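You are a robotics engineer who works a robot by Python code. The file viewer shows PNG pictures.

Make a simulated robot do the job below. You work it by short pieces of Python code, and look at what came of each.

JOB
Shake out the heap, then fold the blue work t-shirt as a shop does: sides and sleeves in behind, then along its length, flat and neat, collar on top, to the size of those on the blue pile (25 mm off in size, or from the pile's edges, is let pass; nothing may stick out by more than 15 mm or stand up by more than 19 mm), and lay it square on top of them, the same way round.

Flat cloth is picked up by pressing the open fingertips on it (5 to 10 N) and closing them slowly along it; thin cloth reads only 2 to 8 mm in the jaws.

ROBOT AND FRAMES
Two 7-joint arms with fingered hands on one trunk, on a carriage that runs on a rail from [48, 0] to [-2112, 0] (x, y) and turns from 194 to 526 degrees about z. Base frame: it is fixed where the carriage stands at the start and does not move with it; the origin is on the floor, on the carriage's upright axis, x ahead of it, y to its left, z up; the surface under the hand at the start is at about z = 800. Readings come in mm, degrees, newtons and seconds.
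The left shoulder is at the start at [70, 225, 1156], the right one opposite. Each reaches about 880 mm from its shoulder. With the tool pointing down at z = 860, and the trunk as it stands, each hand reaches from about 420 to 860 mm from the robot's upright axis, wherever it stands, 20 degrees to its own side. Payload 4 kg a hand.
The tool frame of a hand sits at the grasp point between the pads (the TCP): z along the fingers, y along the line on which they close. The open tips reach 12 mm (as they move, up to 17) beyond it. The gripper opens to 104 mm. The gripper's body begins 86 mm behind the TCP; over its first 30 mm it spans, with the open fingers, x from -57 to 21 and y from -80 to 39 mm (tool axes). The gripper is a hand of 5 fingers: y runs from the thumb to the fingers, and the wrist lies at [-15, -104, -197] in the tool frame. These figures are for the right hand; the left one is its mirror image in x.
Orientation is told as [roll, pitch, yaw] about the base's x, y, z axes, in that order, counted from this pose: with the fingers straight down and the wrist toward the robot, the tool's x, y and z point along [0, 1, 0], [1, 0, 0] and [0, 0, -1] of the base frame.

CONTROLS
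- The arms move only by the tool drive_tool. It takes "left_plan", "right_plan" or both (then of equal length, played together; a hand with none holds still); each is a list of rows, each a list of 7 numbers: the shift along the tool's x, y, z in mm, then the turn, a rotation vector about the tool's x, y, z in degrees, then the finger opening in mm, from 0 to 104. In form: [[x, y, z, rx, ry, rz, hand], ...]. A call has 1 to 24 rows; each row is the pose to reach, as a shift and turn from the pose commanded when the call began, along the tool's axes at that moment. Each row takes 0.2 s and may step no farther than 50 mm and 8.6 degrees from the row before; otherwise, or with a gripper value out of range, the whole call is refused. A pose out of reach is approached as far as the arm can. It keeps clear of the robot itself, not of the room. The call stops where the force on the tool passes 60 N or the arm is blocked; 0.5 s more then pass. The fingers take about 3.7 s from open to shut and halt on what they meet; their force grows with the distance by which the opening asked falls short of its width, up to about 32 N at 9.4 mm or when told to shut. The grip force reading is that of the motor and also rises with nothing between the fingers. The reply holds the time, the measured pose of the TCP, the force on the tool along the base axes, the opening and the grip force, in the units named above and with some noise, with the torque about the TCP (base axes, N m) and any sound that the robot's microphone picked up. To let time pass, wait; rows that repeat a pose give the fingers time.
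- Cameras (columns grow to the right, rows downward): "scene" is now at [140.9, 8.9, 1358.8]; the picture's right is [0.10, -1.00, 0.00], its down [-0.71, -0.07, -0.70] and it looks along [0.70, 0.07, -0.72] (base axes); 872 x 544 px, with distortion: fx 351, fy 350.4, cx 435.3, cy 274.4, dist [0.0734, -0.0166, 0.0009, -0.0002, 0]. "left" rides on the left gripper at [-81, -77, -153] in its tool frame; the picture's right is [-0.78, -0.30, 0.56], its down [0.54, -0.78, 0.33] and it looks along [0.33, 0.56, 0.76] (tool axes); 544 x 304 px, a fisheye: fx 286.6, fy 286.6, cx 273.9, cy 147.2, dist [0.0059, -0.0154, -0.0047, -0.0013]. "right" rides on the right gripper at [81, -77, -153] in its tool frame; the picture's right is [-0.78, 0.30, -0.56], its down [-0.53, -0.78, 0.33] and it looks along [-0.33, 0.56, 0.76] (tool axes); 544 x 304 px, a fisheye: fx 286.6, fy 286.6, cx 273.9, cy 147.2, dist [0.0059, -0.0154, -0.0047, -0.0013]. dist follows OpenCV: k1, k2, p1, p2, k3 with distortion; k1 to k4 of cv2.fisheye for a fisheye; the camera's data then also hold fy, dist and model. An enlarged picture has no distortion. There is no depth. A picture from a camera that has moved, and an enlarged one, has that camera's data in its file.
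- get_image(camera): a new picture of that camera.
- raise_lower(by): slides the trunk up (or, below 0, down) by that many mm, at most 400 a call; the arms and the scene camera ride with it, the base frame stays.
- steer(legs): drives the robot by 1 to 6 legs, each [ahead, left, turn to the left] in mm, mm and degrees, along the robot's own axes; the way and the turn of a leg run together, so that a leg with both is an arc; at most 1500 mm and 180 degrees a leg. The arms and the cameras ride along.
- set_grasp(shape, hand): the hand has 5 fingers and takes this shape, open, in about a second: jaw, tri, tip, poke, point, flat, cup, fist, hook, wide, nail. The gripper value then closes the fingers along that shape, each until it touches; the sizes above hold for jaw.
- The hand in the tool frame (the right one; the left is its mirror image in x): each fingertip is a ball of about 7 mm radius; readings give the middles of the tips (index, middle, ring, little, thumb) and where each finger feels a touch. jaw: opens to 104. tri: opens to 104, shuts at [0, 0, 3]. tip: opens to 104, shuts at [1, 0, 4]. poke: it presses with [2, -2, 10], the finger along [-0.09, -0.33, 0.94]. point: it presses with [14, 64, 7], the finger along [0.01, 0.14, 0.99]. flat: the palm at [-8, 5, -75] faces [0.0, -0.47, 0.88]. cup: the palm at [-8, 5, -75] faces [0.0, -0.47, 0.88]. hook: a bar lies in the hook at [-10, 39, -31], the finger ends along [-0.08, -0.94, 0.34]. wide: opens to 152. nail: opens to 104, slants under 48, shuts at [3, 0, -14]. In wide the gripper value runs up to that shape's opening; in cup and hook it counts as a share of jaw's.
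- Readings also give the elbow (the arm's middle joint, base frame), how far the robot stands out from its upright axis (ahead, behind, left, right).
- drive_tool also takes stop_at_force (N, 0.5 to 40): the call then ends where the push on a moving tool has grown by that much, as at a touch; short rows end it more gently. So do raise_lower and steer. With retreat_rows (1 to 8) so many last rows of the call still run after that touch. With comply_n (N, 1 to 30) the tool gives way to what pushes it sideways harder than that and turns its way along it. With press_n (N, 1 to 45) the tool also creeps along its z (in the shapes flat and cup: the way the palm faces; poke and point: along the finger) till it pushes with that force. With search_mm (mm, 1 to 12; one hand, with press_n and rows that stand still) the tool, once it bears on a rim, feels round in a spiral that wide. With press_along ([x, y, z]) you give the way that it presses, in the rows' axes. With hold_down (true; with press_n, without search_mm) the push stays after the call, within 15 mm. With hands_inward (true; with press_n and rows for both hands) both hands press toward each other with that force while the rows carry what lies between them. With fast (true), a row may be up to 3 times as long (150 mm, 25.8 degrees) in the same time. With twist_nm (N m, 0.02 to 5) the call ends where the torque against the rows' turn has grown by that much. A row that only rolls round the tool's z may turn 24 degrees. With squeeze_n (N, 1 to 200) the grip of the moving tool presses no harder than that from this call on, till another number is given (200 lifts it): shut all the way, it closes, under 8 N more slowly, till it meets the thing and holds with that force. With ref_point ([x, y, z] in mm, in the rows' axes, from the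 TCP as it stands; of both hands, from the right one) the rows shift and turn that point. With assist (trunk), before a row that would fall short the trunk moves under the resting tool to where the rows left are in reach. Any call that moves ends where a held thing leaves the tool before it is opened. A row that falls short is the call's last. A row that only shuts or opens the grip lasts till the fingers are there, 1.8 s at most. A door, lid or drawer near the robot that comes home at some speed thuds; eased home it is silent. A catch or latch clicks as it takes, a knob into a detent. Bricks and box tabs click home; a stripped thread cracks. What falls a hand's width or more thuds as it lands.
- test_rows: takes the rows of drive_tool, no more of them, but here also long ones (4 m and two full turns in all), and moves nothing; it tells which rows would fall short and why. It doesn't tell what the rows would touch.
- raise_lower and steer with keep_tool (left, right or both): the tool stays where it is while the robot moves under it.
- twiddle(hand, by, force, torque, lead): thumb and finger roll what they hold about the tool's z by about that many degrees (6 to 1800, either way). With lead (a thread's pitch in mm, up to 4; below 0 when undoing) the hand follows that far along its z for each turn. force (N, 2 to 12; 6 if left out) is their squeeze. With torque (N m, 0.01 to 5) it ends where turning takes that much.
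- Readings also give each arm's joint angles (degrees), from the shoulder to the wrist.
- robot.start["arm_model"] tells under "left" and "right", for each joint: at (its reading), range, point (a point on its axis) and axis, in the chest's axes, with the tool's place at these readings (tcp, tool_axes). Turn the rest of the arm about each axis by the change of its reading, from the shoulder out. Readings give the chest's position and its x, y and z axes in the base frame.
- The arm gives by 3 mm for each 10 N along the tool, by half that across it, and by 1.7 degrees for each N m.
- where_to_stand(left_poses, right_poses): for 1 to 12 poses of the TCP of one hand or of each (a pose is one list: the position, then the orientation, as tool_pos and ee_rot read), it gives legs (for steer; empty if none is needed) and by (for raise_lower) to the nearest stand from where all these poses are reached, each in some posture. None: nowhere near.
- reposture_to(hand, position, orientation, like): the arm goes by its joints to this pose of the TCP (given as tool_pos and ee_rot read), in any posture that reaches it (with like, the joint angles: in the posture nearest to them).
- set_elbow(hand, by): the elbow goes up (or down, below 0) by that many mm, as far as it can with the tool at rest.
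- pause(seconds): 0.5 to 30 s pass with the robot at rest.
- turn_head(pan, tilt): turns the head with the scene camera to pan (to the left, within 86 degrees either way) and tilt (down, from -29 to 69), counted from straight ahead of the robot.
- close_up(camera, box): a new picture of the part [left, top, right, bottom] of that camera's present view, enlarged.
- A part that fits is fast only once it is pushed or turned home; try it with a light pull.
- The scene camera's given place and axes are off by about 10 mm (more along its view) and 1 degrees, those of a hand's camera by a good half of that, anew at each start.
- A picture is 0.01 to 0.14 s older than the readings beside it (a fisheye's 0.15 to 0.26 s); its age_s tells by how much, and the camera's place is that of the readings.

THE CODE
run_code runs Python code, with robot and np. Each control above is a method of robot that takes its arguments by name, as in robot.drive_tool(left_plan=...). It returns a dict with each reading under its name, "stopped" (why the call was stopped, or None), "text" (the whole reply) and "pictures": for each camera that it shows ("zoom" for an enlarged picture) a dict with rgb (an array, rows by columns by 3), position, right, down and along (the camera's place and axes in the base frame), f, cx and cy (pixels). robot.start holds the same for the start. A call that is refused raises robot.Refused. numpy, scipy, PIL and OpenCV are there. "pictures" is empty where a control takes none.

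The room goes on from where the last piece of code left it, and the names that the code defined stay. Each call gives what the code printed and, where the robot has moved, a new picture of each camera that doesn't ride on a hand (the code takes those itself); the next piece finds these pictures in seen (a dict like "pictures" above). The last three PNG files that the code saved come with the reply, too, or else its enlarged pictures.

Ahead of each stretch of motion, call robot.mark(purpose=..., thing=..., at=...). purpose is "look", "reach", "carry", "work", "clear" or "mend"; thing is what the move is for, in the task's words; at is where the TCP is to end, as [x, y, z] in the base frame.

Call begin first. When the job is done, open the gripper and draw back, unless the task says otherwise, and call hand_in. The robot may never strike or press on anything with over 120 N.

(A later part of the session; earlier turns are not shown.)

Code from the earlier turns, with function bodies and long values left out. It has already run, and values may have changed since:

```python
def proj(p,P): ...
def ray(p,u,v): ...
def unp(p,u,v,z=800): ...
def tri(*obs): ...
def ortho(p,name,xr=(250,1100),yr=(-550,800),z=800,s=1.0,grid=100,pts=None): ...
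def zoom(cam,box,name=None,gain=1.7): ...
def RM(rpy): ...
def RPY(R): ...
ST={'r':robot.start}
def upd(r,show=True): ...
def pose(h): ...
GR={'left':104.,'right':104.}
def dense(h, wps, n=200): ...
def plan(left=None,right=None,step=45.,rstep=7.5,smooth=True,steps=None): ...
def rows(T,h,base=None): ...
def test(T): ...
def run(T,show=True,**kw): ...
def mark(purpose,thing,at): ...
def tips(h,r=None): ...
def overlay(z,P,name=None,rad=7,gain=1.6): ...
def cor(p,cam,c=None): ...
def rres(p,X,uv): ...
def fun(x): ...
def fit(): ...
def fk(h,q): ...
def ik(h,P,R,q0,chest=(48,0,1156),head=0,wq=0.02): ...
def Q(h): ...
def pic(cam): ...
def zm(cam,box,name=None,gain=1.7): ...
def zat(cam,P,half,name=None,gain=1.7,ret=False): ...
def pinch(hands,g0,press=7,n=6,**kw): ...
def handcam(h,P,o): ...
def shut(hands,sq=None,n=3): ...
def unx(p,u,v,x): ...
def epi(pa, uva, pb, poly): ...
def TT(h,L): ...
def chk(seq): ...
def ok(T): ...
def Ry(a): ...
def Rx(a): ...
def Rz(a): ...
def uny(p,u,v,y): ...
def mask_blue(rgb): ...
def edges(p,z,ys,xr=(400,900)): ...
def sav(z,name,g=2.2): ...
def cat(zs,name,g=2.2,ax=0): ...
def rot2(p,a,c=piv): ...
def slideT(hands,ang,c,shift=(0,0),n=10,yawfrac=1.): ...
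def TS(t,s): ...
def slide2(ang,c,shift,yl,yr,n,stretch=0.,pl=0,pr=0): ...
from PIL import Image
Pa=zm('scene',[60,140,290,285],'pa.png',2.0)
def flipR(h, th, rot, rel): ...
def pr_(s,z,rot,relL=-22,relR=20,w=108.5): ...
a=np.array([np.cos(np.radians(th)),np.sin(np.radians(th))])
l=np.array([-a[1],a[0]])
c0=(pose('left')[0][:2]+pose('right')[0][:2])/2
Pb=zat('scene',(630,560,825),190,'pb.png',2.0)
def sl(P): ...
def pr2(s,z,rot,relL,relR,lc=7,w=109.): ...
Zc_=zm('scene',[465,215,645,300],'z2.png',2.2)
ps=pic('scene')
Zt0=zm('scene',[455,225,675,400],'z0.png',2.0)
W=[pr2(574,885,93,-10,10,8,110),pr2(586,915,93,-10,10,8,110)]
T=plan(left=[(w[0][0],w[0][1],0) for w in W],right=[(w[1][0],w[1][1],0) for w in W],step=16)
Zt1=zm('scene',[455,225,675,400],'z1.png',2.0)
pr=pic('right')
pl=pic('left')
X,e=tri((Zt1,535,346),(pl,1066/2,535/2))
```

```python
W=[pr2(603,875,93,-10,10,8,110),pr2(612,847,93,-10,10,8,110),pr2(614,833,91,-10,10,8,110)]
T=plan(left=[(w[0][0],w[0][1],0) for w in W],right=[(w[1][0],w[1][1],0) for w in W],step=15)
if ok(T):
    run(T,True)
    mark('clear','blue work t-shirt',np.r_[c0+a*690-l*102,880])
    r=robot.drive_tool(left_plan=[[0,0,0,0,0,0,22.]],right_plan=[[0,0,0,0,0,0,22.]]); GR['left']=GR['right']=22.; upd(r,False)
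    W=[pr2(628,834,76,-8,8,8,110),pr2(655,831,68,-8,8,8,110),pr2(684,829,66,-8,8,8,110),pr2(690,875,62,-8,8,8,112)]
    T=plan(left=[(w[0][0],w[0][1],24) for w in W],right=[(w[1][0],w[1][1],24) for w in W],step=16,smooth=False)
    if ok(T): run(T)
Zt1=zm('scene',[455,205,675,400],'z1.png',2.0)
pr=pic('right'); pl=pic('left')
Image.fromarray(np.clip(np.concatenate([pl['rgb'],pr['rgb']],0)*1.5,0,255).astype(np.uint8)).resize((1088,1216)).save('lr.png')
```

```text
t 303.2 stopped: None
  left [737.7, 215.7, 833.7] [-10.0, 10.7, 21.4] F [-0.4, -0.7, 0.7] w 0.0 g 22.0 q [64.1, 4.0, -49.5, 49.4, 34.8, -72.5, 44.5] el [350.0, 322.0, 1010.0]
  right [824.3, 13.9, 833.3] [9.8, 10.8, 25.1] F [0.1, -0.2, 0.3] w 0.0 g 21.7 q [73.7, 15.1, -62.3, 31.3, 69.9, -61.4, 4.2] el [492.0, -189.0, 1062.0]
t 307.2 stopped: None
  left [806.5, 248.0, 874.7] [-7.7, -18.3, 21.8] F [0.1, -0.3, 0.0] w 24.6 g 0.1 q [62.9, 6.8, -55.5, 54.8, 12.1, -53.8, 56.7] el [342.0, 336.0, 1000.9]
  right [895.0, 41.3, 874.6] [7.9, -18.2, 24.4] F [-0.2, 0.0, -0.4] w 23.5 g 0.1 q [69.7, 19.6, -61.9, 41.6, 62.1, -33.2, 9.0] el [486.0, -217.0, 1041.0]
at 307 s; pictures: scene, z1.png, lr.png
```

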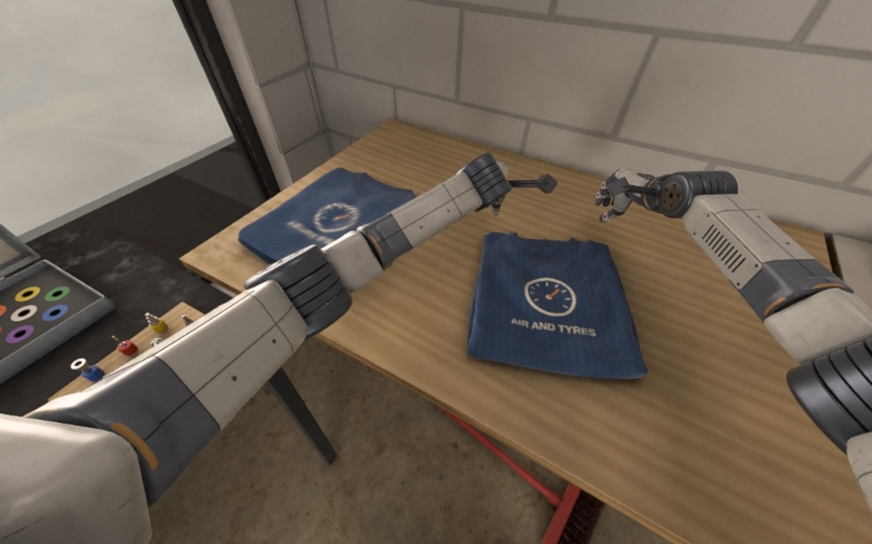

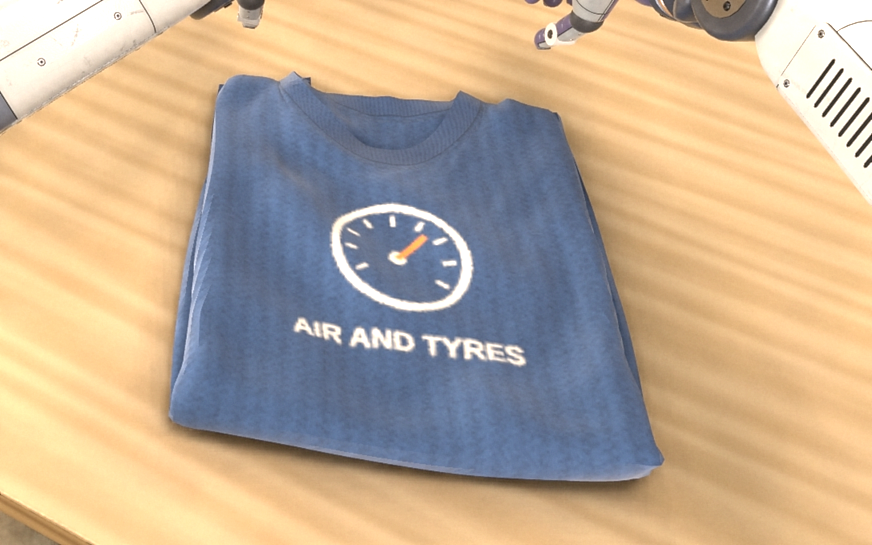

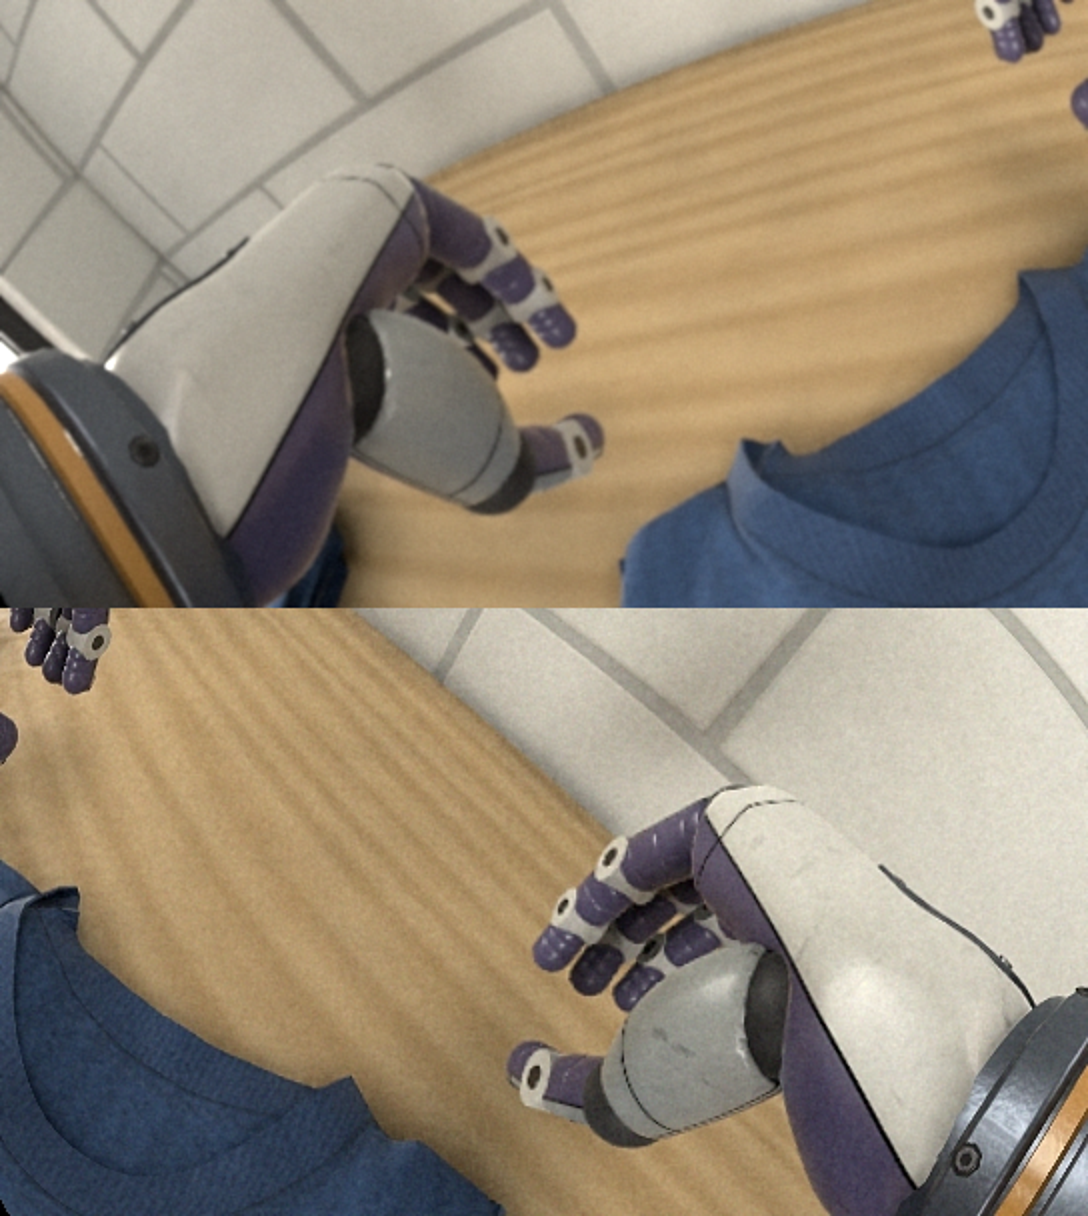

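```python
for nm,A_,B_,C_ in [('neckL',(294,72),(741,440),(77,888)),('neckL2',(311,79),(779,442),(79,914)),('neckR',(461,91),(1019,272),(351,1077))]:
    X,e=tri((Zt1,*A_),(pl,B_[0]/2,B_[1]/2),(pr,C_[0]/2,(C_[1]-608)/2)); print(nm,X.round(),sl(X),e)
for nm,uv,z in [('shL',(232,78),822),('hemL',(219,86),812),('shR',(557,114),815),('shR2',(510,100),815),('backneck',(390,97),812),('hub',(398,258),818),('fL',(169,416),812),('fM',(420,462),812),('fR',(663,461),818),('fR2',(630,479),810),('eL',(181,280),808),('eLt',(195,280),818),('eR',(617,290),808),('eRt',(610,290),818)]:
    X=unp(Zt1,*uv,z); print(nm,X.round(),sl(X))
ps=pic('scene'); ortho(ps,'o.png',xr=(350,900),yr=(-250,350),z=812,s=1.5,grid=50)
Zf=zm('scene',[455,330,675,400],'zf.png',2.2)
```

```text
neckL [812. 205. 807.] [679.   78.6] [0.2, 1.3, 1.1]
neckL2 [807. 189. 811.] [667.5  66.1] [0.6, 1.2, 0.8]
neckR [863.  77. 804.] [674.6 -58.6] [0.6, 0.2, 0.4]
shL [763. 241. 822.] [648.2 131.6]
hemL [760. 250. 812.] [648.7 140.8]
shR [860.   4. 815.] [ 643.2 -124.3]
shR2 [858.  41. 815.] [655.5 -90.3]
backneck [817. 125. 812.] [651.4   3.9]
hub [654.  70. 818.] [479.8  17.7]
fL [470. 155. 812.] [345.1 168. ]
fM [516.  13. 812.] [331.   19.7]
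fR [ 583. -110.  818.] [ 343.9 -120.1]
fR2 [568. -97. 810.] [ 334.5 -102.2]
eL [570. 194. 808.] [452.1 164.2]
eLt [568. 183. 818.] [445.5 155.5]
eR [710. -68. 808.] [ 476.7 -131.4]
eRt [697. -61. 818.] [ 468.1 -120.6]
at 307 s; pictures: o.png, zf.png
```

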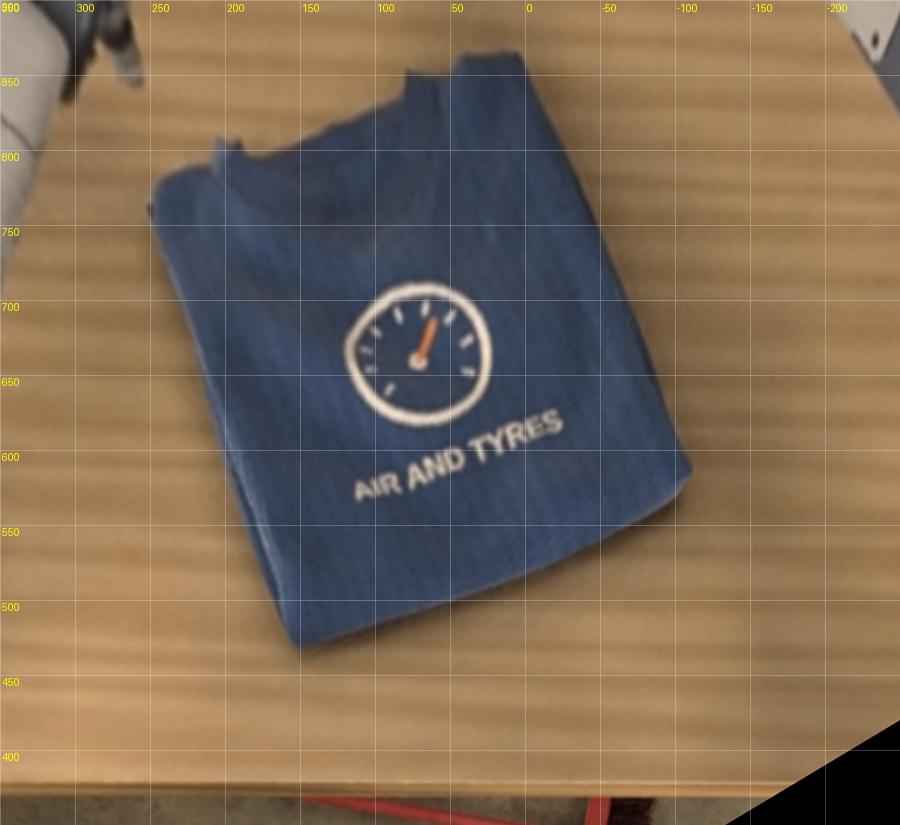

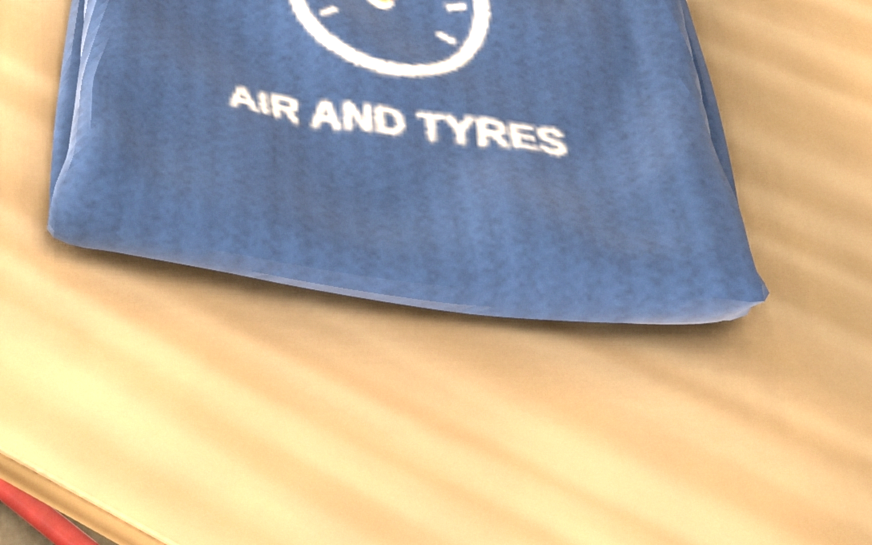

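```python
u_=np.array([np.cos(np.radians(20)),np.sin(np.radians(20))]); v_=np.array([-u_[1],u_[0]]); F0=np.array([519,18.])
tL=F0+60*u_+100*v_; tR=F0+60*u_-85*v_
RL=RM((0,-22,12)); RR=RM((0,-22,36))
thL=np.array([1.6,-31.5,3.2]); thR=np.array([-1.6,-31.5,3.2])
PLt=np.r_[tL,826]-RL@thL; PRt=np.r_[tR,826]-RR@thR; print(PLt,PRt)
mark('reach','blue work t-shirt (folded)',PRt)
r=upd(robot.steer(legs=[[-179,46.3,0]])); print(r['robot x, y, heading'],r['chest position'])
T=plan(left=[(PLt+[5,8,22],RL,45),(PLt,RL,45)],right=[(PRt+[5,5,22],RR,45),(PRt,RR,45)],step=32)
if ok(T):
    run(T,False)
    r=robot.drive_tool(left_plan=[[0,0,0,0,0,0,45.]]*8,right_plan=[[0,0,0,0,0,0,45.]]*8,press_n=4.5,press_along=(RR.T@np.array([0,0,-1.])).tolist()); upd(r)
    print(tips('left')[[0,4]],tips('right')[[0,4]])
Zt1=zat('scene',(640,60,812),200,'z1.png',2.0)
```

```text
[568.91 136.75 840.77] [626.17 -23.6  840.77]
t 309.4 stopped: None
  left [620.5, 246.3, 874.0] [-7.7, -18.3, 21.8] F [0.3, -0.3, -0.3] w 24.6 g 0.1 q [62.9, 6.8, -55.5, 54.8, 12.1, -53.9, 56.8] el [156.0, 335.0, 1001.0]
  right [709.1, 40.4, 874.2] [7.9, -18.1, 24.3] F [-0.1, 0.1, 0.0] w 23.5 g 0.1 q [69.8, 19.5, -61.9, 41.4, 62.1, -33.2, 8.9] el [300.0, -218.0, 1042.0]
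[-147.8, 1.2, 14.5] [-147.3, 0.1, 1145.7]
t 312.7 stopped: None
  left [567.6, 136.7, 831.2] [-0.1, -21.9, 12.1] F [-0.3, -0.1, 3.0] w 44.8 g 0.1 q [55.3, 3.0, -63.6, 66.5, -1.1, -60.4, 63.0] el [140.0, 306.0, 960.0]
  right [624.7, -23.8, 830.5] [0.1, -22.2, 35.9] F [-0.1, -0.6, 2.6] w 44.5 g 0.0 q [55.6, 39.7, -62.2, 73.8, 51.7, -28.2, 14.7] el [250.0, -340.0, 1000.0]
[[597.63 137.4  838.22]
 [541.48 131.71 817.17]] [[645.13  -2.21 837.79]
 [602.88 -38.72 816.37]]
at 313 s; pictures: scene, z1.png
```

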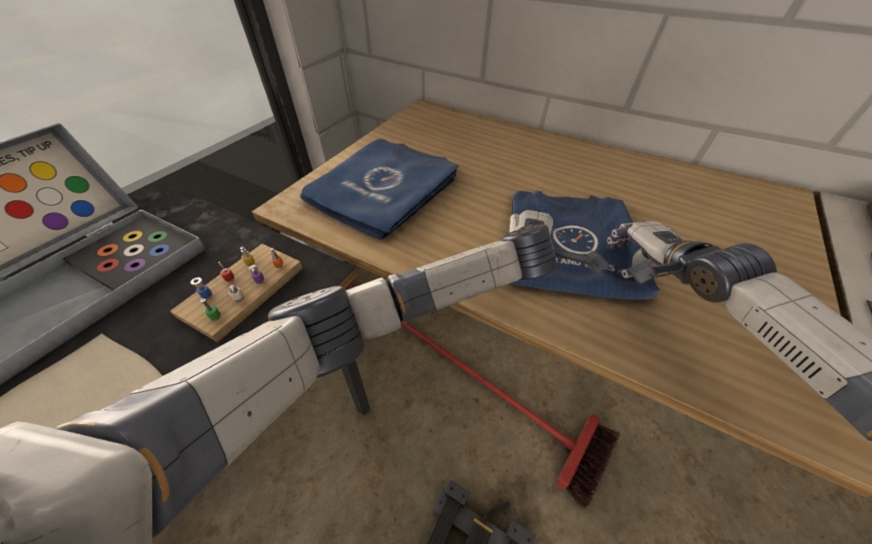

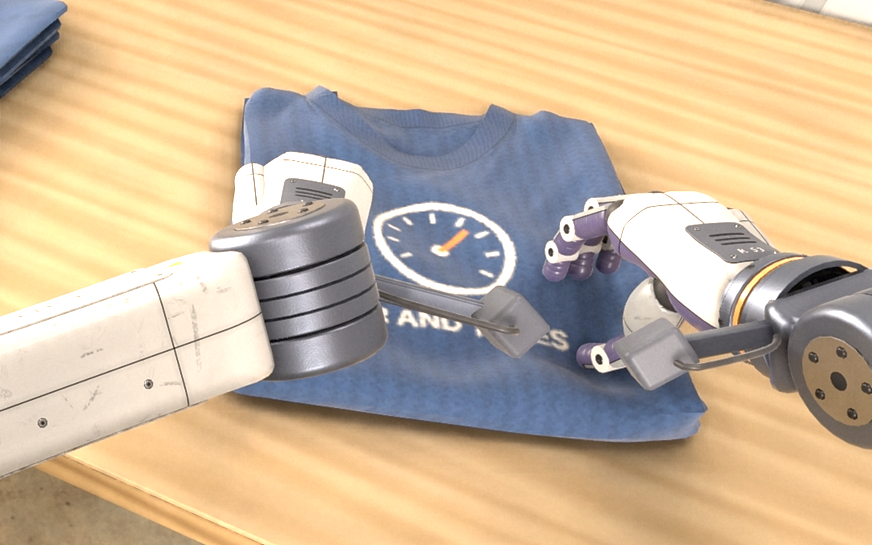

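```python
F1=np.array([346,80.]); n=12; T={}
for h in ('left','right'):
    P,R=pose(h); L=[]
    for s in np.arange(1,n+1)/n:
        p=rot2(P[:2],-20*s,F0)+(F1-F0)*s
        L.append((np.r_[p,P[2]-0.7],Rz(-20*s)@R,GR[h]))
    T[h]=L
mark('carry','blue work t-shirt (folded, to the table edge)',T['right'][-1][0])
if ok(T): run(T)
print(tips('left')[4],tips('right')[4])
Zt1=zat('scene',(480,80,812),210,'z1.png',2.0)
ps=pic('scene'); ortho(ps,'o.png',xr=(250,800),yr=(-200,400),z=812,s=1.5,grid=50)
```

```text
t 315.6 stopped: None
  left [432.7, 174.1, 830.8] [-0.1, -22.0, -7.8] F [0.9, -0.4, 5.1] w 45.9 g 0.0 q [46.4, 30.2, -65.2, 104.0, 11.0, -54.9, 52.4] el [43.0, 442.0, 943.0]
  right [432.6, 3.8, 830.4] [0.0, -22.4, 16.1] F [1.9, -0.1, 5.3] w 46.2 g 0.1 q [29.1, 37.7, -50.5, 118.6, -2.4, -70.5, 59.6] el [166.0, -354.0, 909.0]
[404.61 178.04 816.64] [406.15  -3.94 815.91]
at 316 s; pictures: scene, z1.png, o.png
```

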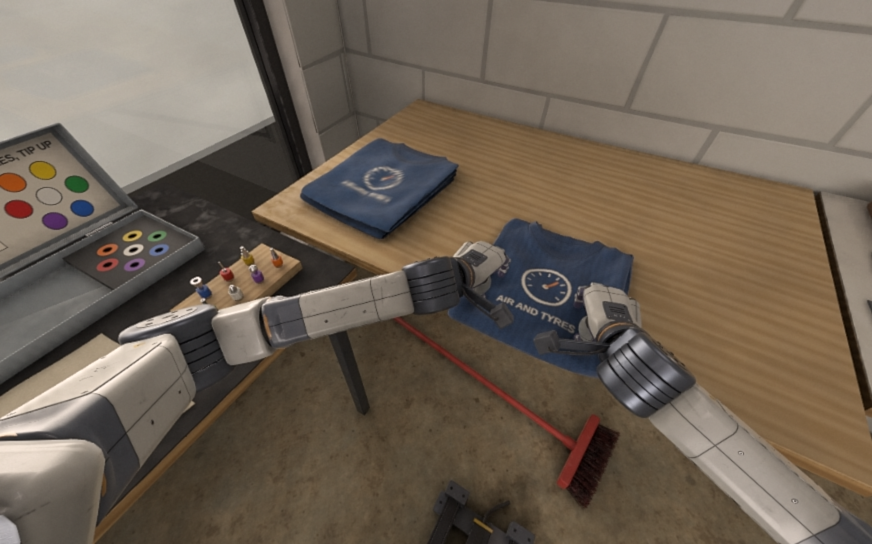

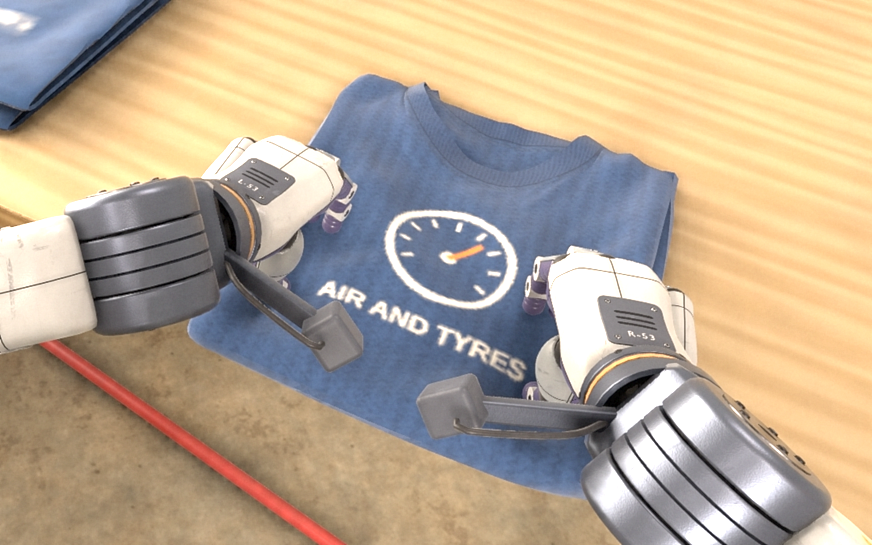

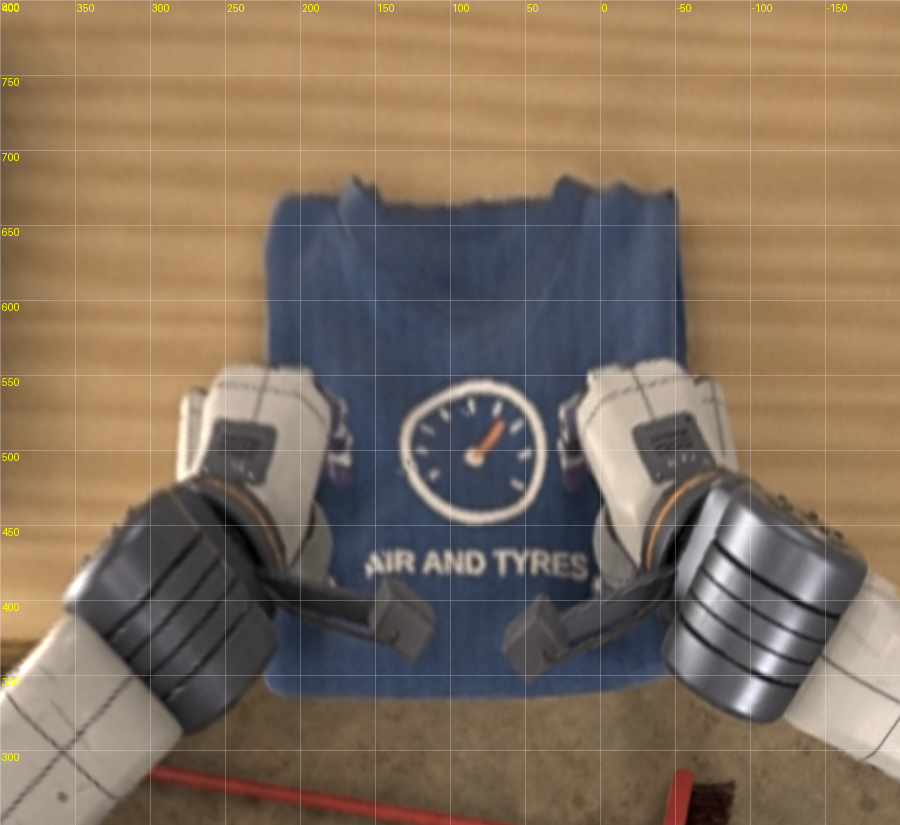

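```python
for z in (822,828,834):
    print(z,'Pb left',[unp(Pb,*uv,z)[:2].round().tolist() for uv in [(91,330),(102,306),(215,238),(330,160),(425,95)]])
    print(z,'Pa left',[unp(Pa,*uv,z)[:2].round().tolist() for uv in [(67,405),(80,380),(200,265),(300,165),(378,96)]])
for z in (824,): print('right top',[unp(Pb,*uv,z)[:2].round().tolist() for uv in [(411,509),(500,412),(610,305),(727,209)]])
print('right bottom',[unp(Pb,*uv,803)[:2].round().tolist() for uv in [(395,532),(500,440),(600,355),(708,266)]])
print('near top',[unp(Pb,*uv,824)[:2].round().tolist() for uv in [(92,333),(180,393),(290,455),(411,509)]])
print('near bottom',[unp(Pb,*uv,806)[:2].round().tolist() for uv in [(90,348),(180,415),(280,478),(385,535)]])
Pc=zat('scene',(630,560,825),170,'pc.png',2.0)
for hd in (13,15,17,19):
  for yl,yr in ((5,30),(12,35)):
    out=[]
    for h,y,yaw,q0 in (('left',672,yl,[80,10,-60,20,0,0,50]),('right',436,yr,[80,-10,-60,20,60,0,0])):
        best=0
        for x in range(740,820,4):
            q,e,er,pp=ik(h,(x,y,1160),(0,-62,yaw),np.array(q0,float),(48,0,1156),hd,wq=0.002)
            if e+er<0.7: best=(x,q.round().astype(int).tolist())
        out.append(best)
    print(hd,yl,yr,out)
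```

```text
822 Pb left [[482.0, 709.0], [501.0, 721.0], [588.0, 711.0], [696.0, 707.0], [800.0, 704.0]]
822 Pa left [[493.0, 715.0], [513.0, 721.0], [617.0, 716.0], [724.0, 713.0], [809.0, 705.0]]
828 Pb left [[478.0, 701.0], [497.0, 714.0], [583.0, 704.0], [690.0, 700.0], [793.0, 697.0]]
828 Pa left [[487.0, 707.0], [506.0, 713.0], [609.0, 707.0], [715.0, 705.0], [799.0, 697.0]]
834 Pb left [[475.0, 694.0], [494.0, 706.0], [579.0, 696.0], [685.0, 693.0], [785.0, 689.0]]
834 Pa left [[480.0, 698.0], [500.0, 704.0], [602.0, 699.0], [706.0, 697.0], [790.0, 689.0]]
right top [[466.0, 437.0], [550.0, 441.0], [663.0, 438.0], [789.0, 425.0]]
right bottom [[460.0, 449.0], [546.0, 441.0], [638.0, 432.0], [750.0, 418.0]]
near top [[479.0, 704.0], [468.0, 616.0], [463.0, 523.0], [466.0, 437.0]]
near bottom [[479.0, 715.0], [464.0, 620.0], [457.0, 531.0], [454.0, 450.0]]
13 5 30 [(788, [88, 34, -70, 13, -5, 30, 79]), 0]
13 12 35 [(808, [88, 31, -68, 13, -2, 20, 73]), (748, [87, -22, -81, 33, 159, 33, -82])]
15 5 30 [(780, [88, 32, -70, 13, -5, 30, 79]), (756, [89, -22, -85, 31, 163, 39, -82])]
15 12 35 [(800, [88, 29, -68, 14, -2, 20, 73]), (772, [87, -22, -76, 26, 154, 28, -81])]
17 5 30 [(772, [88, 30, -71, 13, -5, 30, 79]), (780, [89, -22, -84, 24, 160, 34, -80])]
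17 12 35 [(792, [88, 27, -69, 13, -2, 20, 73]), (792, [87, -22, -74, 20, 148, 24, -78])]
19 5 30 [(764, [88, 28, -70, 12, -5, 30, 79]), (800, [90, -22, -89, 18, 162, 30, -75])]
19 12 35 [(784, [88, 25, -68, 13, -2, 21, 73]), (808, [87, -22, -63, 15, 137, 20, -76])]
at 319 s; pictures: pc.png
```

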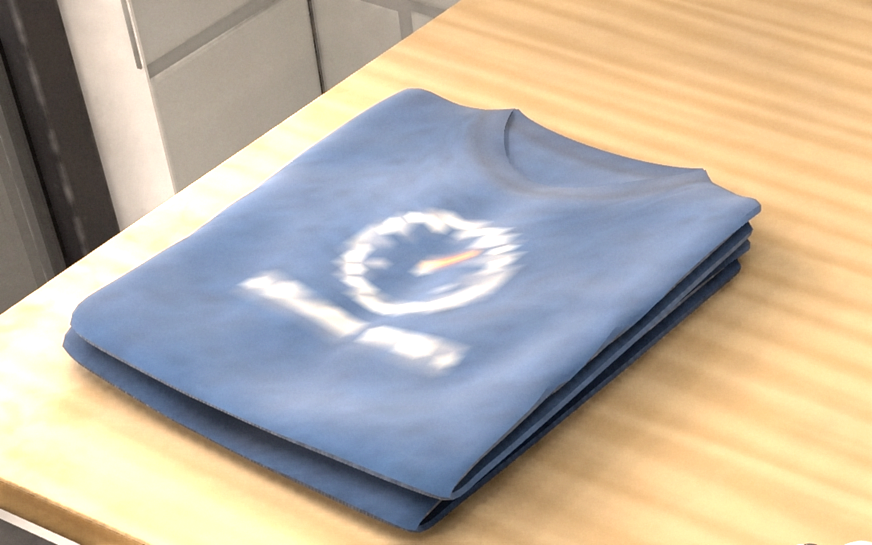

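```python
for xl,xr,yl,yr in [(780,775,12,35),(770,765,12,35),(760,755,12,35),(740,735,12,35),(780,775,20,45),(760,755,20,45)]:
    try:
        r=robot.where_to_stand(left_poses=[[xl,675,1160,0,-62,yl]],right_poses=[[xr,438,1160,0,-62,yr]]); print(xl,yl,r['text'][:250].replace('\n',' | '))
    except Exception as e: print(e)
r=robot.where_to_stand(left_poses=[[490,690,850,0,-38,5],[640,680,1000,0,-55,10]],right_poses=[[485,455,850,0,-45,30],[635,445,1000,0,-55,33]]); print(r['text'][:250])
```

```text
780 12 legs: None | by: None
770 12 legs: None | by: None
760 12 legs: None | by: None
740 12 legs: None | by: None
780 20 legs: None | by: None
760 20 legs: None | by: None
legs: [[189.8, -48.7, 0.0], [0.0, 0.0, 15.0]]
by: -200.0
at 319 s; pictures: scene
```

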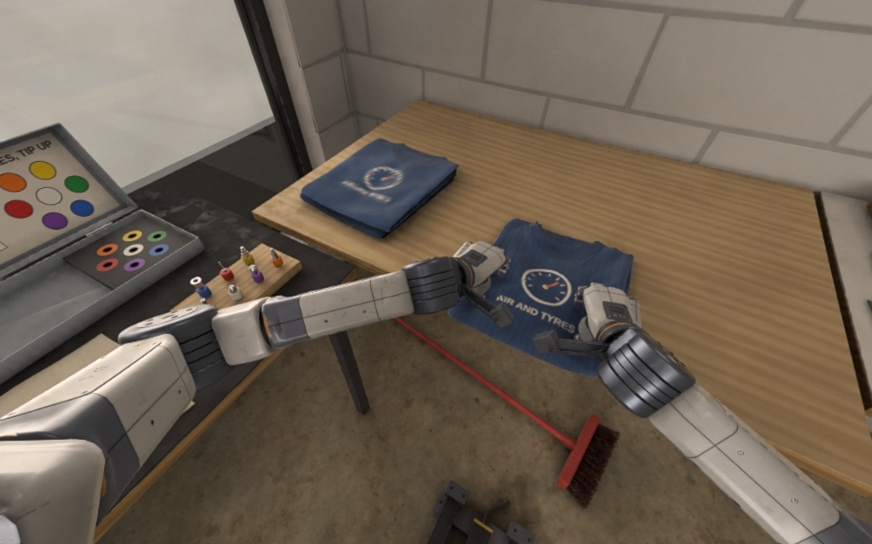

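```python
cx,cy,ch_=ST['r']['robot x, y, heading']; Cn=np.array([cx,0,0.])
def xf(P,o,hd,car=48,dz=0):
    R=Rz(ch_-hd); return Cn+R@(np.array(P,float)-[car,0,dz]),R@(RM(o) if np.ndim(o)==1 else o)
def tst(h,seq):
    t=robot.test_rows(**{h+'_plan':rows([(p,R,0.) for p,R in seq],h)})['text']; return t
def far(h,x,y,z,o,hd):
    pre=[(np.array([310,200,800.]),RM((0,-80,5))),(np.array([400,220,1150.]),RM((0,-40,5)))] if h=='left' else [(np.array([312,-60,800.]),RM((0,-80,28))),(np.array([400,-20,1150.]),RM((0,-40,28)))]
    return tst(h,pre+[xf((x-150,y-60,z),(0,-50,o[2]),hd),xf((x-40,y-10,z),o,hd),xf((x,y,z),o,hd)])
for hd in (17,24):
    print(hd,'L',far('left',780,675,1160,(0,-62,15),hd)[:500]); print(hd,'R',far('right',775,438,1160,(0,-62,38),hd)[:500])
```

```text
17 L every row is in reach
left fingertips at the last pose, as now bent (base frame): [[633.0, 640.0, 1183.0], [630.0, 656.0, 1184.0], [622.0, 672.0, 1185.0], [610.0, 685.0, 1193.0], [604.0, 640.0, 1131.0]]
17 R right hand would fall short: row 2, 3 (row 2: joint 4 at its end (1 is at the shoulder); short by 160.0 mm and 18.0 degrees; another posture of the arm reaches the last pose; with assist the robot looks for a place from which the rows are in reach)
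right fingertips at the last pose, as now bent (base frame): [[610.0, 422.0, 1180.0], [619.0, 408.0, 1179.0], [627.0, 392.0, 1182.0], [627.0, 375.0, 1190.0], [589.0, 400.0, 1127.0]]
24 L left hand would fall short: row 5 (row 5: the arm is stretched; short by 13.0 mm and 0.0 degrees; no clear posture reaches the last pose from here; with assist the robot looks for a place from which the rows are in reach)
left fingertips at the last pose, as now bent (base frame): [[705.0, 540.0, 1183.0], [703.0, 557.0, 1183.0], [698.0, 573.0, 1185.0], [687.0, 587.0, 1193.0], [676.0, 543.0, 1131.0]]
24 R right hand would fall short: row 2, 3 (row 2: joint 4 at its end (1 is at the shoulder); short by 160.0 mm and 18.0 degrees; another posture of the arm reaches the last pose; with assist the robot looks for a place from which the rows are in reach)
right fingertips at the last pose, as now bent (base frame): [[655.0, 327.0, 1180.0], [663.0, 312.0, 1179.0], [668.0, 295.0, 1182.0], [667.0, 278.0, 1190.0], [632.0, 307.0, 1127.0]]
at 319 s; pictures: scene
```

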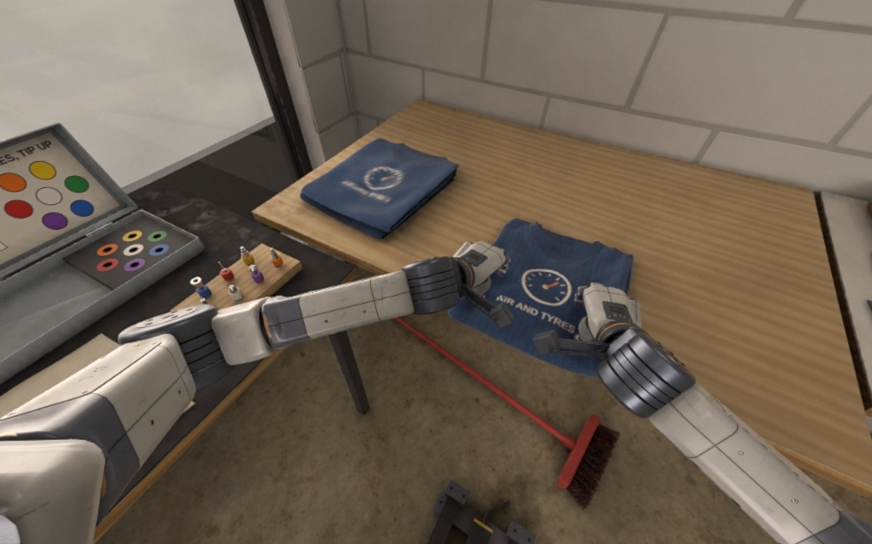

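```python
def tst2(seq):
    return robot.test_rows(left_plan=rows([(s[0][0],s[0][1],0.) for s in seq],'left'),right_plan=rows([(s[1][0],s[1][1],0.) for s in seq],'right'))['text'].split('fingertips')[0]
def N(P,o): return np.array(P,float),RM(o)
base=[(N((330,195,860),(0,-65,4)),N((335,-55,860),(0,-65,26))),(N((305,192,800),(0,-80,8)),N((312,-68,800),(0,-80,30))),(N((370,200,808),(0,-80,8)),N((370,-36,808),(0,-80,30))),
      (N((420,205,930),(0,-55,8)),N((420,-31,930),(0,-55,30))),(N((530,230,1110),(0,-42,8)),N((530,-6,1110),(0,-42,30))),(N((580,330,1205),(0,-45,8)),N((580,94,1205),(0,-45,30)))]
for hd in (17,19):
    S=base+[(xf((750,660,1205),(0,-58,13),hd),xf((745,424,1205),(0,-58,36),hd)),(xf((780,677,1160),(0,-62,15),hd),xf((772,441,1160),(0,-62,38),hd))]
    print(hd,tst2(S))
chk([((-147,0,1145),14.5,s[0],s[1]) for s in base])
```

```text
17 every row is in reach
left 
19 every row is in reach
left 
 l q[14, 36, -62, 116, -77, -55, 99] e0 el[-107, 433, 869] wr[107, 195, 849] r q[-2, 55, -53, 125, -87, -54, 116] e0 el[50, -460, 938] wr[141, -166, 849]
 l q[12, 30, -70, 95, -105, -72, 122] e0 el[-106, 400, 849] wr[93, 177, 731] r q[0, 49, -62, 103, -116, -70, 142] e0 el[46, -438, 911] wr[136, -187, 731]
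 l q[19, 26, -68, 88, -102, -67, 125] e0 el[-64, 389, 850] wr[158, 185, 739] r q[7, 45, -60, 98, -113, -63, 143] e0 el[73, -409, 894] wr[194, -155, 739]
 l q[33, 30, -60, 116, -40, -61, 76] e0 el[-5, 429, 897] wr[199, 189, 958] r q[25, 61, -56, 129, -43, -44, 96] e0 el[133, -457, 985] wr[236, -155, 958]
 l q[66, 21, -51, 99, 7, -70, 51] e0 el[128, 416, 1027] wr[320, 216, 1187] r q[73, 55, -61, 115, 29, -50, 56] e0 el[242, -408, 1091] wr[356, -124, 1187]
 l q[77, 25, -46, 82, 21, -57, 38] e0 el[132, 438, 1090] wr[367, 315, 1271] r q[86, 34, -62, 95, 31, -54, 50] e0 el[303, -298, 1133] wr[403, -26, 1271]
at 319 s; pictures: scene
```

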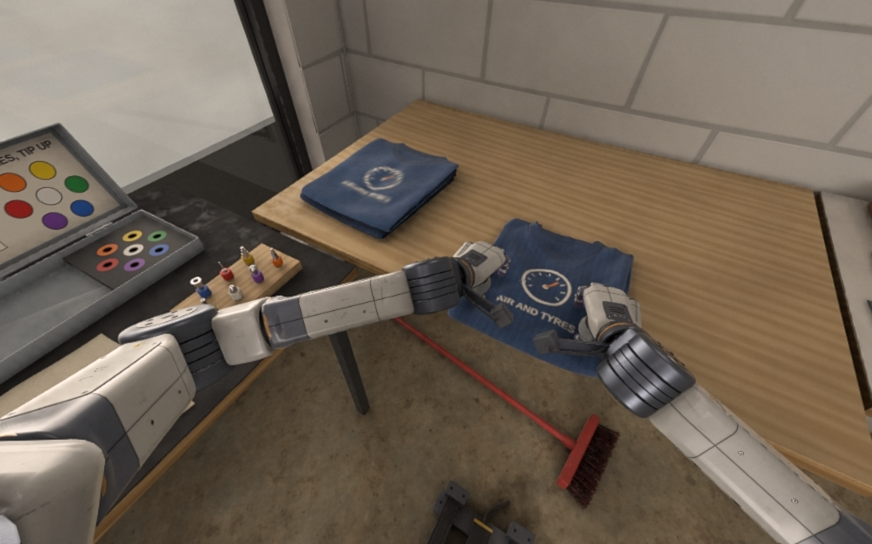

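```python
hd=18
S=base[2:]+[(xf((750,660,1205),(0,-58,13),hd),xf((745,424,1205),(0,-58,36),hd)),(xf((780,677,1160),(0,-62,15),hd),xf((772,441,1160),(0,-62,38),hd)),(xf((635,684,1000),(0,-45,10),hd),xf((625,448,1000),(0,-50,32),hd)),(xf((492,690,848),(0,-42,5),hd),xf((482,454,848),(0,-55,28),hd)),(xf((440,686,860),(0,-38,5),hd),xf((435,430,850),(0,-55,28),hd))]
print(tst2(base[:2]+S))
mark('reach','blue work t-shirt (folded, at its fold edge)',(370,-36,808))
T=plan(left=[((422,180,862),(0,-30,-4),52),((325,193,862),(0,-65,5),60),((306,192,800),(0,-80,8),60)],right=[((422,-10,862),(0,-30,20),52),((328,-58,862),(0,-65,27),60),((312,-70,800),(0,-80,30),60)],step=36)
if ok(T): run(T)
Zt1=zat('scene',(420,80,812),200,'z1.png',2.0)
pr=pic('right'); pl=pic('left')
Image.fromarray(np.clip(np.concatenate([pl['rgb'],pr['rgb']],0)*1.5,0,255).astype(np.uint8)).resize((1088,1216)).save('lr.png')
```

```text
right hand would fall short: row 10, 11 (row 10: the arm would meet the robot's body; short by 94.0 mm and 3.0 degrees; no clear posture reaches the last pose from here; it does with the tool turned by [16.0, 7.0, 24.0] degrees about the base axes; with assist the robot looks for a place from which the rows are in reach)
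left 
t 321.6 stopped: None
  left [305.7, 193.5, 797.3] [1.1, -80.0, 6.7] F [0.0, -0.1, 0.1] w 58.8 g 0.1 q [9.0, 28.6, -65.6, 94.0, -108.6, -68.9, 124.1] el [-118.0, 392.0, 844.0]
  right [311.0, -69.2, 797.6] [0.4, -79.6, 29.7] F [-0.2, 0.3, 0.0] w 59.9 g 0.0 q [-7.4, 46.4, -51.7, 102.3, -121.9, -65.1, 145.9] el [15.0, -433.0, 901.0]
at 322 s; pictures: scene, z1.png, lr.png
```

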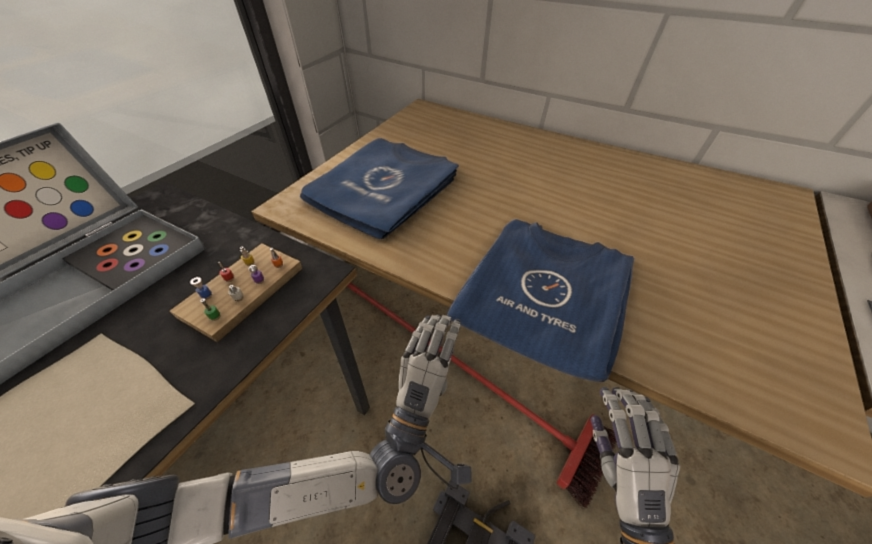

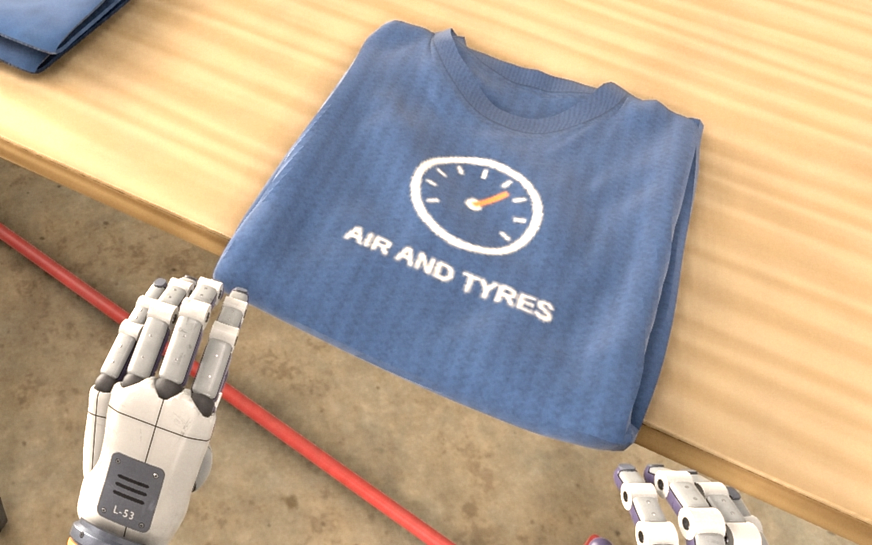

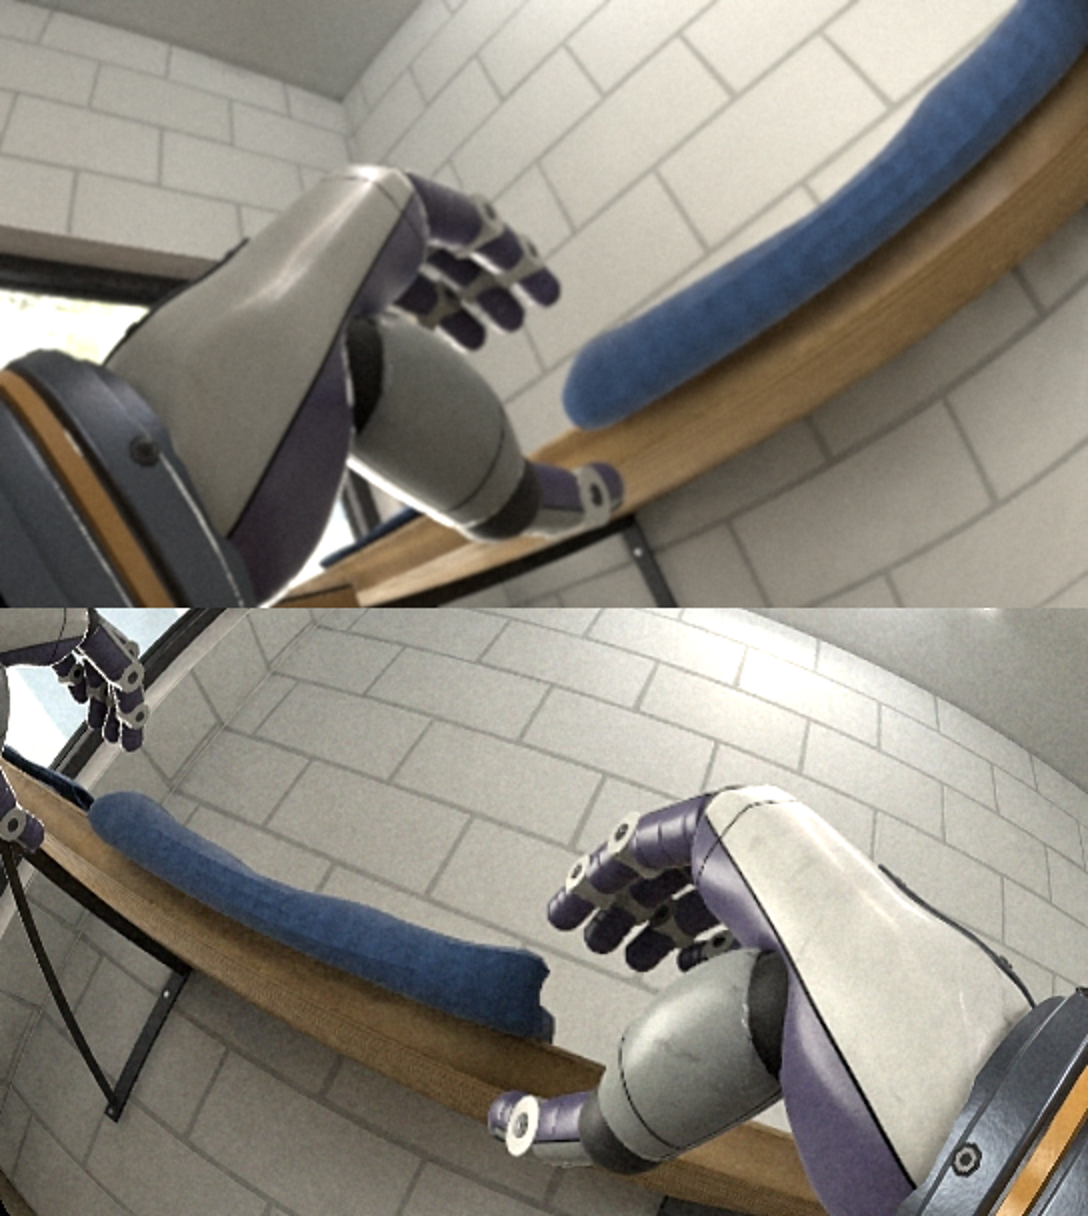

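```python
print('R top',epi(pr,(548/2,(975-608)/2),Zt1,[(650,350),(632,420),(638,435),(622,451),(570,443)]))
print('R low',epi(pr,(520/2,(1036-608)/2),Zt1,[(660,370),(640,430),(622,451),(570,443)]))
print('L',tri((pl,568/2,395/2),(pr,93/2,(815-608)/2),(Zt1,215,275)))
for uv in [(250,303),(400,377),(500,420),(570,443),(622,451)]:
    print('edge',epi(Zt1,uv,pr,np.array([(93,815),(200,890),(330,955),(450,1000),(530,1020)])/2-[0,304]))
print('side edges',[unp(Zt1,*uv,z).round().tolist() for uv,z in [((228,243),812),((280,170),815),((352,65),815),((642,420),806),((632,415),822),((675,300),806),((703,125),812)]])
for hd2,dz in ((28,0),(33,0),(33,-100),(38,0)):
    S=[base[2]]+base[3:]+[(xf((750,660,1205),(0,-58,13),18),xf((745,424,1205),(0,-58,36),18)),(xf((690,682,1065),(0,-55,12),18),xf((681,446,1065),(0,-55,35),18)),
      (xf((690,682,1065),(0,-55,12),hd2,dz=dz),xf((681,446,1065),(0,-55,35),hd2,dz=dz)),(xf((492,690,848),(0,-42,5),hd2,dz=dz),xf((482,454,848),(0,-50,28),hd2,dz=dz)),(xf((440,686,860),(0,-38,5),hd2,dz=dz),xf((435,430,850),(0,-50,28),hd2,dz=dz))]
    print(hd2,dz,tst2(S))
```

```text
R top (array([356., -59., 823.]), np.float64(0.2))
R low (array([358., -58., 795.]), np.float64(0.4))
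L (array([349.08, 219.8 , 800.57]), [5.8, 5.6, 3.3])
edge (array([343., 192., 793.]), np.float64(0.4))
edge (array([343.,  80., 789.]), np.float64(0.2))
edge (array([343.,  13., 791.]), np.float64(0.6))
edge (array([347., -29., 795.]), np.float64(0.3))
edge (array([354., -58., 801.]), np.float64(0.4))
side edges [[369.0, 224.0, 812.0], [448.0, 221.0, 815.0], [586.0, 218.0, 815.0], [378.0, -63.0, 806.0], [367.0, -53.0, 822.0], [482.0, -65.0, 806.0], [664.0, -53.0, 812.0]]
28 0 every row is in reach
left 
33 0 every row is in reach
left 
33 -100 every row is in reach
left 
38 0 left hand would fall short: row 7 (row 7: the arm is stretched; short by 12.0 mm and 1.0 degrees; another posture of the arm reaches the last pose; with assist the robot looks for a place from which the rows are in reach)
left
at 322 s; pictures: scene
```

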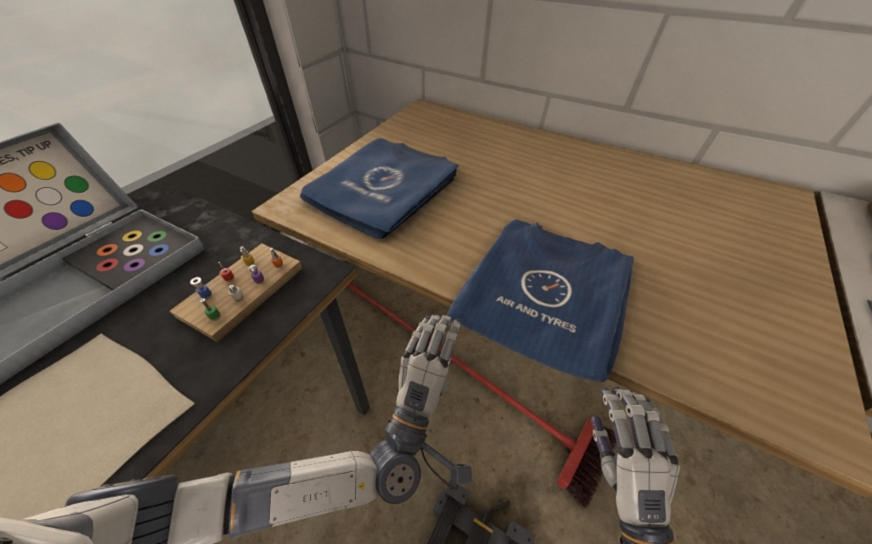

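```python
T=plan(left=[((360,190,802),(0,-80,8),60),((370,190,808),(0,-80,8),54)],right=[((360,-37,803),(0,-80,30),60),((370,-31,809),(0,-80,30),54)],step=22,smooth=False)
if ok(T):
    run(T,False)
    r=shut(['left','right'],22,3)
    print(tips('left')[[0,1,4]],tips('right')[[0,1,4]])
Zt1=zat('scene',(420,80,812),200,'z1.png',2.0)
pr=pic('right'); pl=pic('left')
Image.fromarray(np.clip(np.concatenate([pl['rgb'],pr['rgb']],0)*1.5,0,255).astype(np.uint8)).resize((1088,1216)).save('lr.png')
```

```text
t 326.0 stopped: None
  left [370.0, 189.7, 810.8] [1.5, -80.4, 6.3] F [0.1, 0.3, 3.9] w 0.0 g 22.2 q [15.8, 23.4, -63.7, 87.5, -105.8, -64.2, 124.8] el [-73.0, 374.0, 841.0]
  right [370.2, -31.9, 811.5] [-0.6, -80.4, 30.2] F [0.4, 0.4, 3.3] w 0.0 g 22.0 q [1.4, 40.7, -50.9, 98.1, -119.3, -58.2, 145.2] el [46.0, -399.0, 878.0]
[[376.45 182.78 816.64]
 [376.1  199.9  816.38]
 [371.68 190.18 798.85]] [[373.06 -21.63 818.42]
 [381.05 -39.18 817.23]
 [371.64 -29.03 801.51]]
at 326 s; pictures: scene, z1.png, lr.png
```

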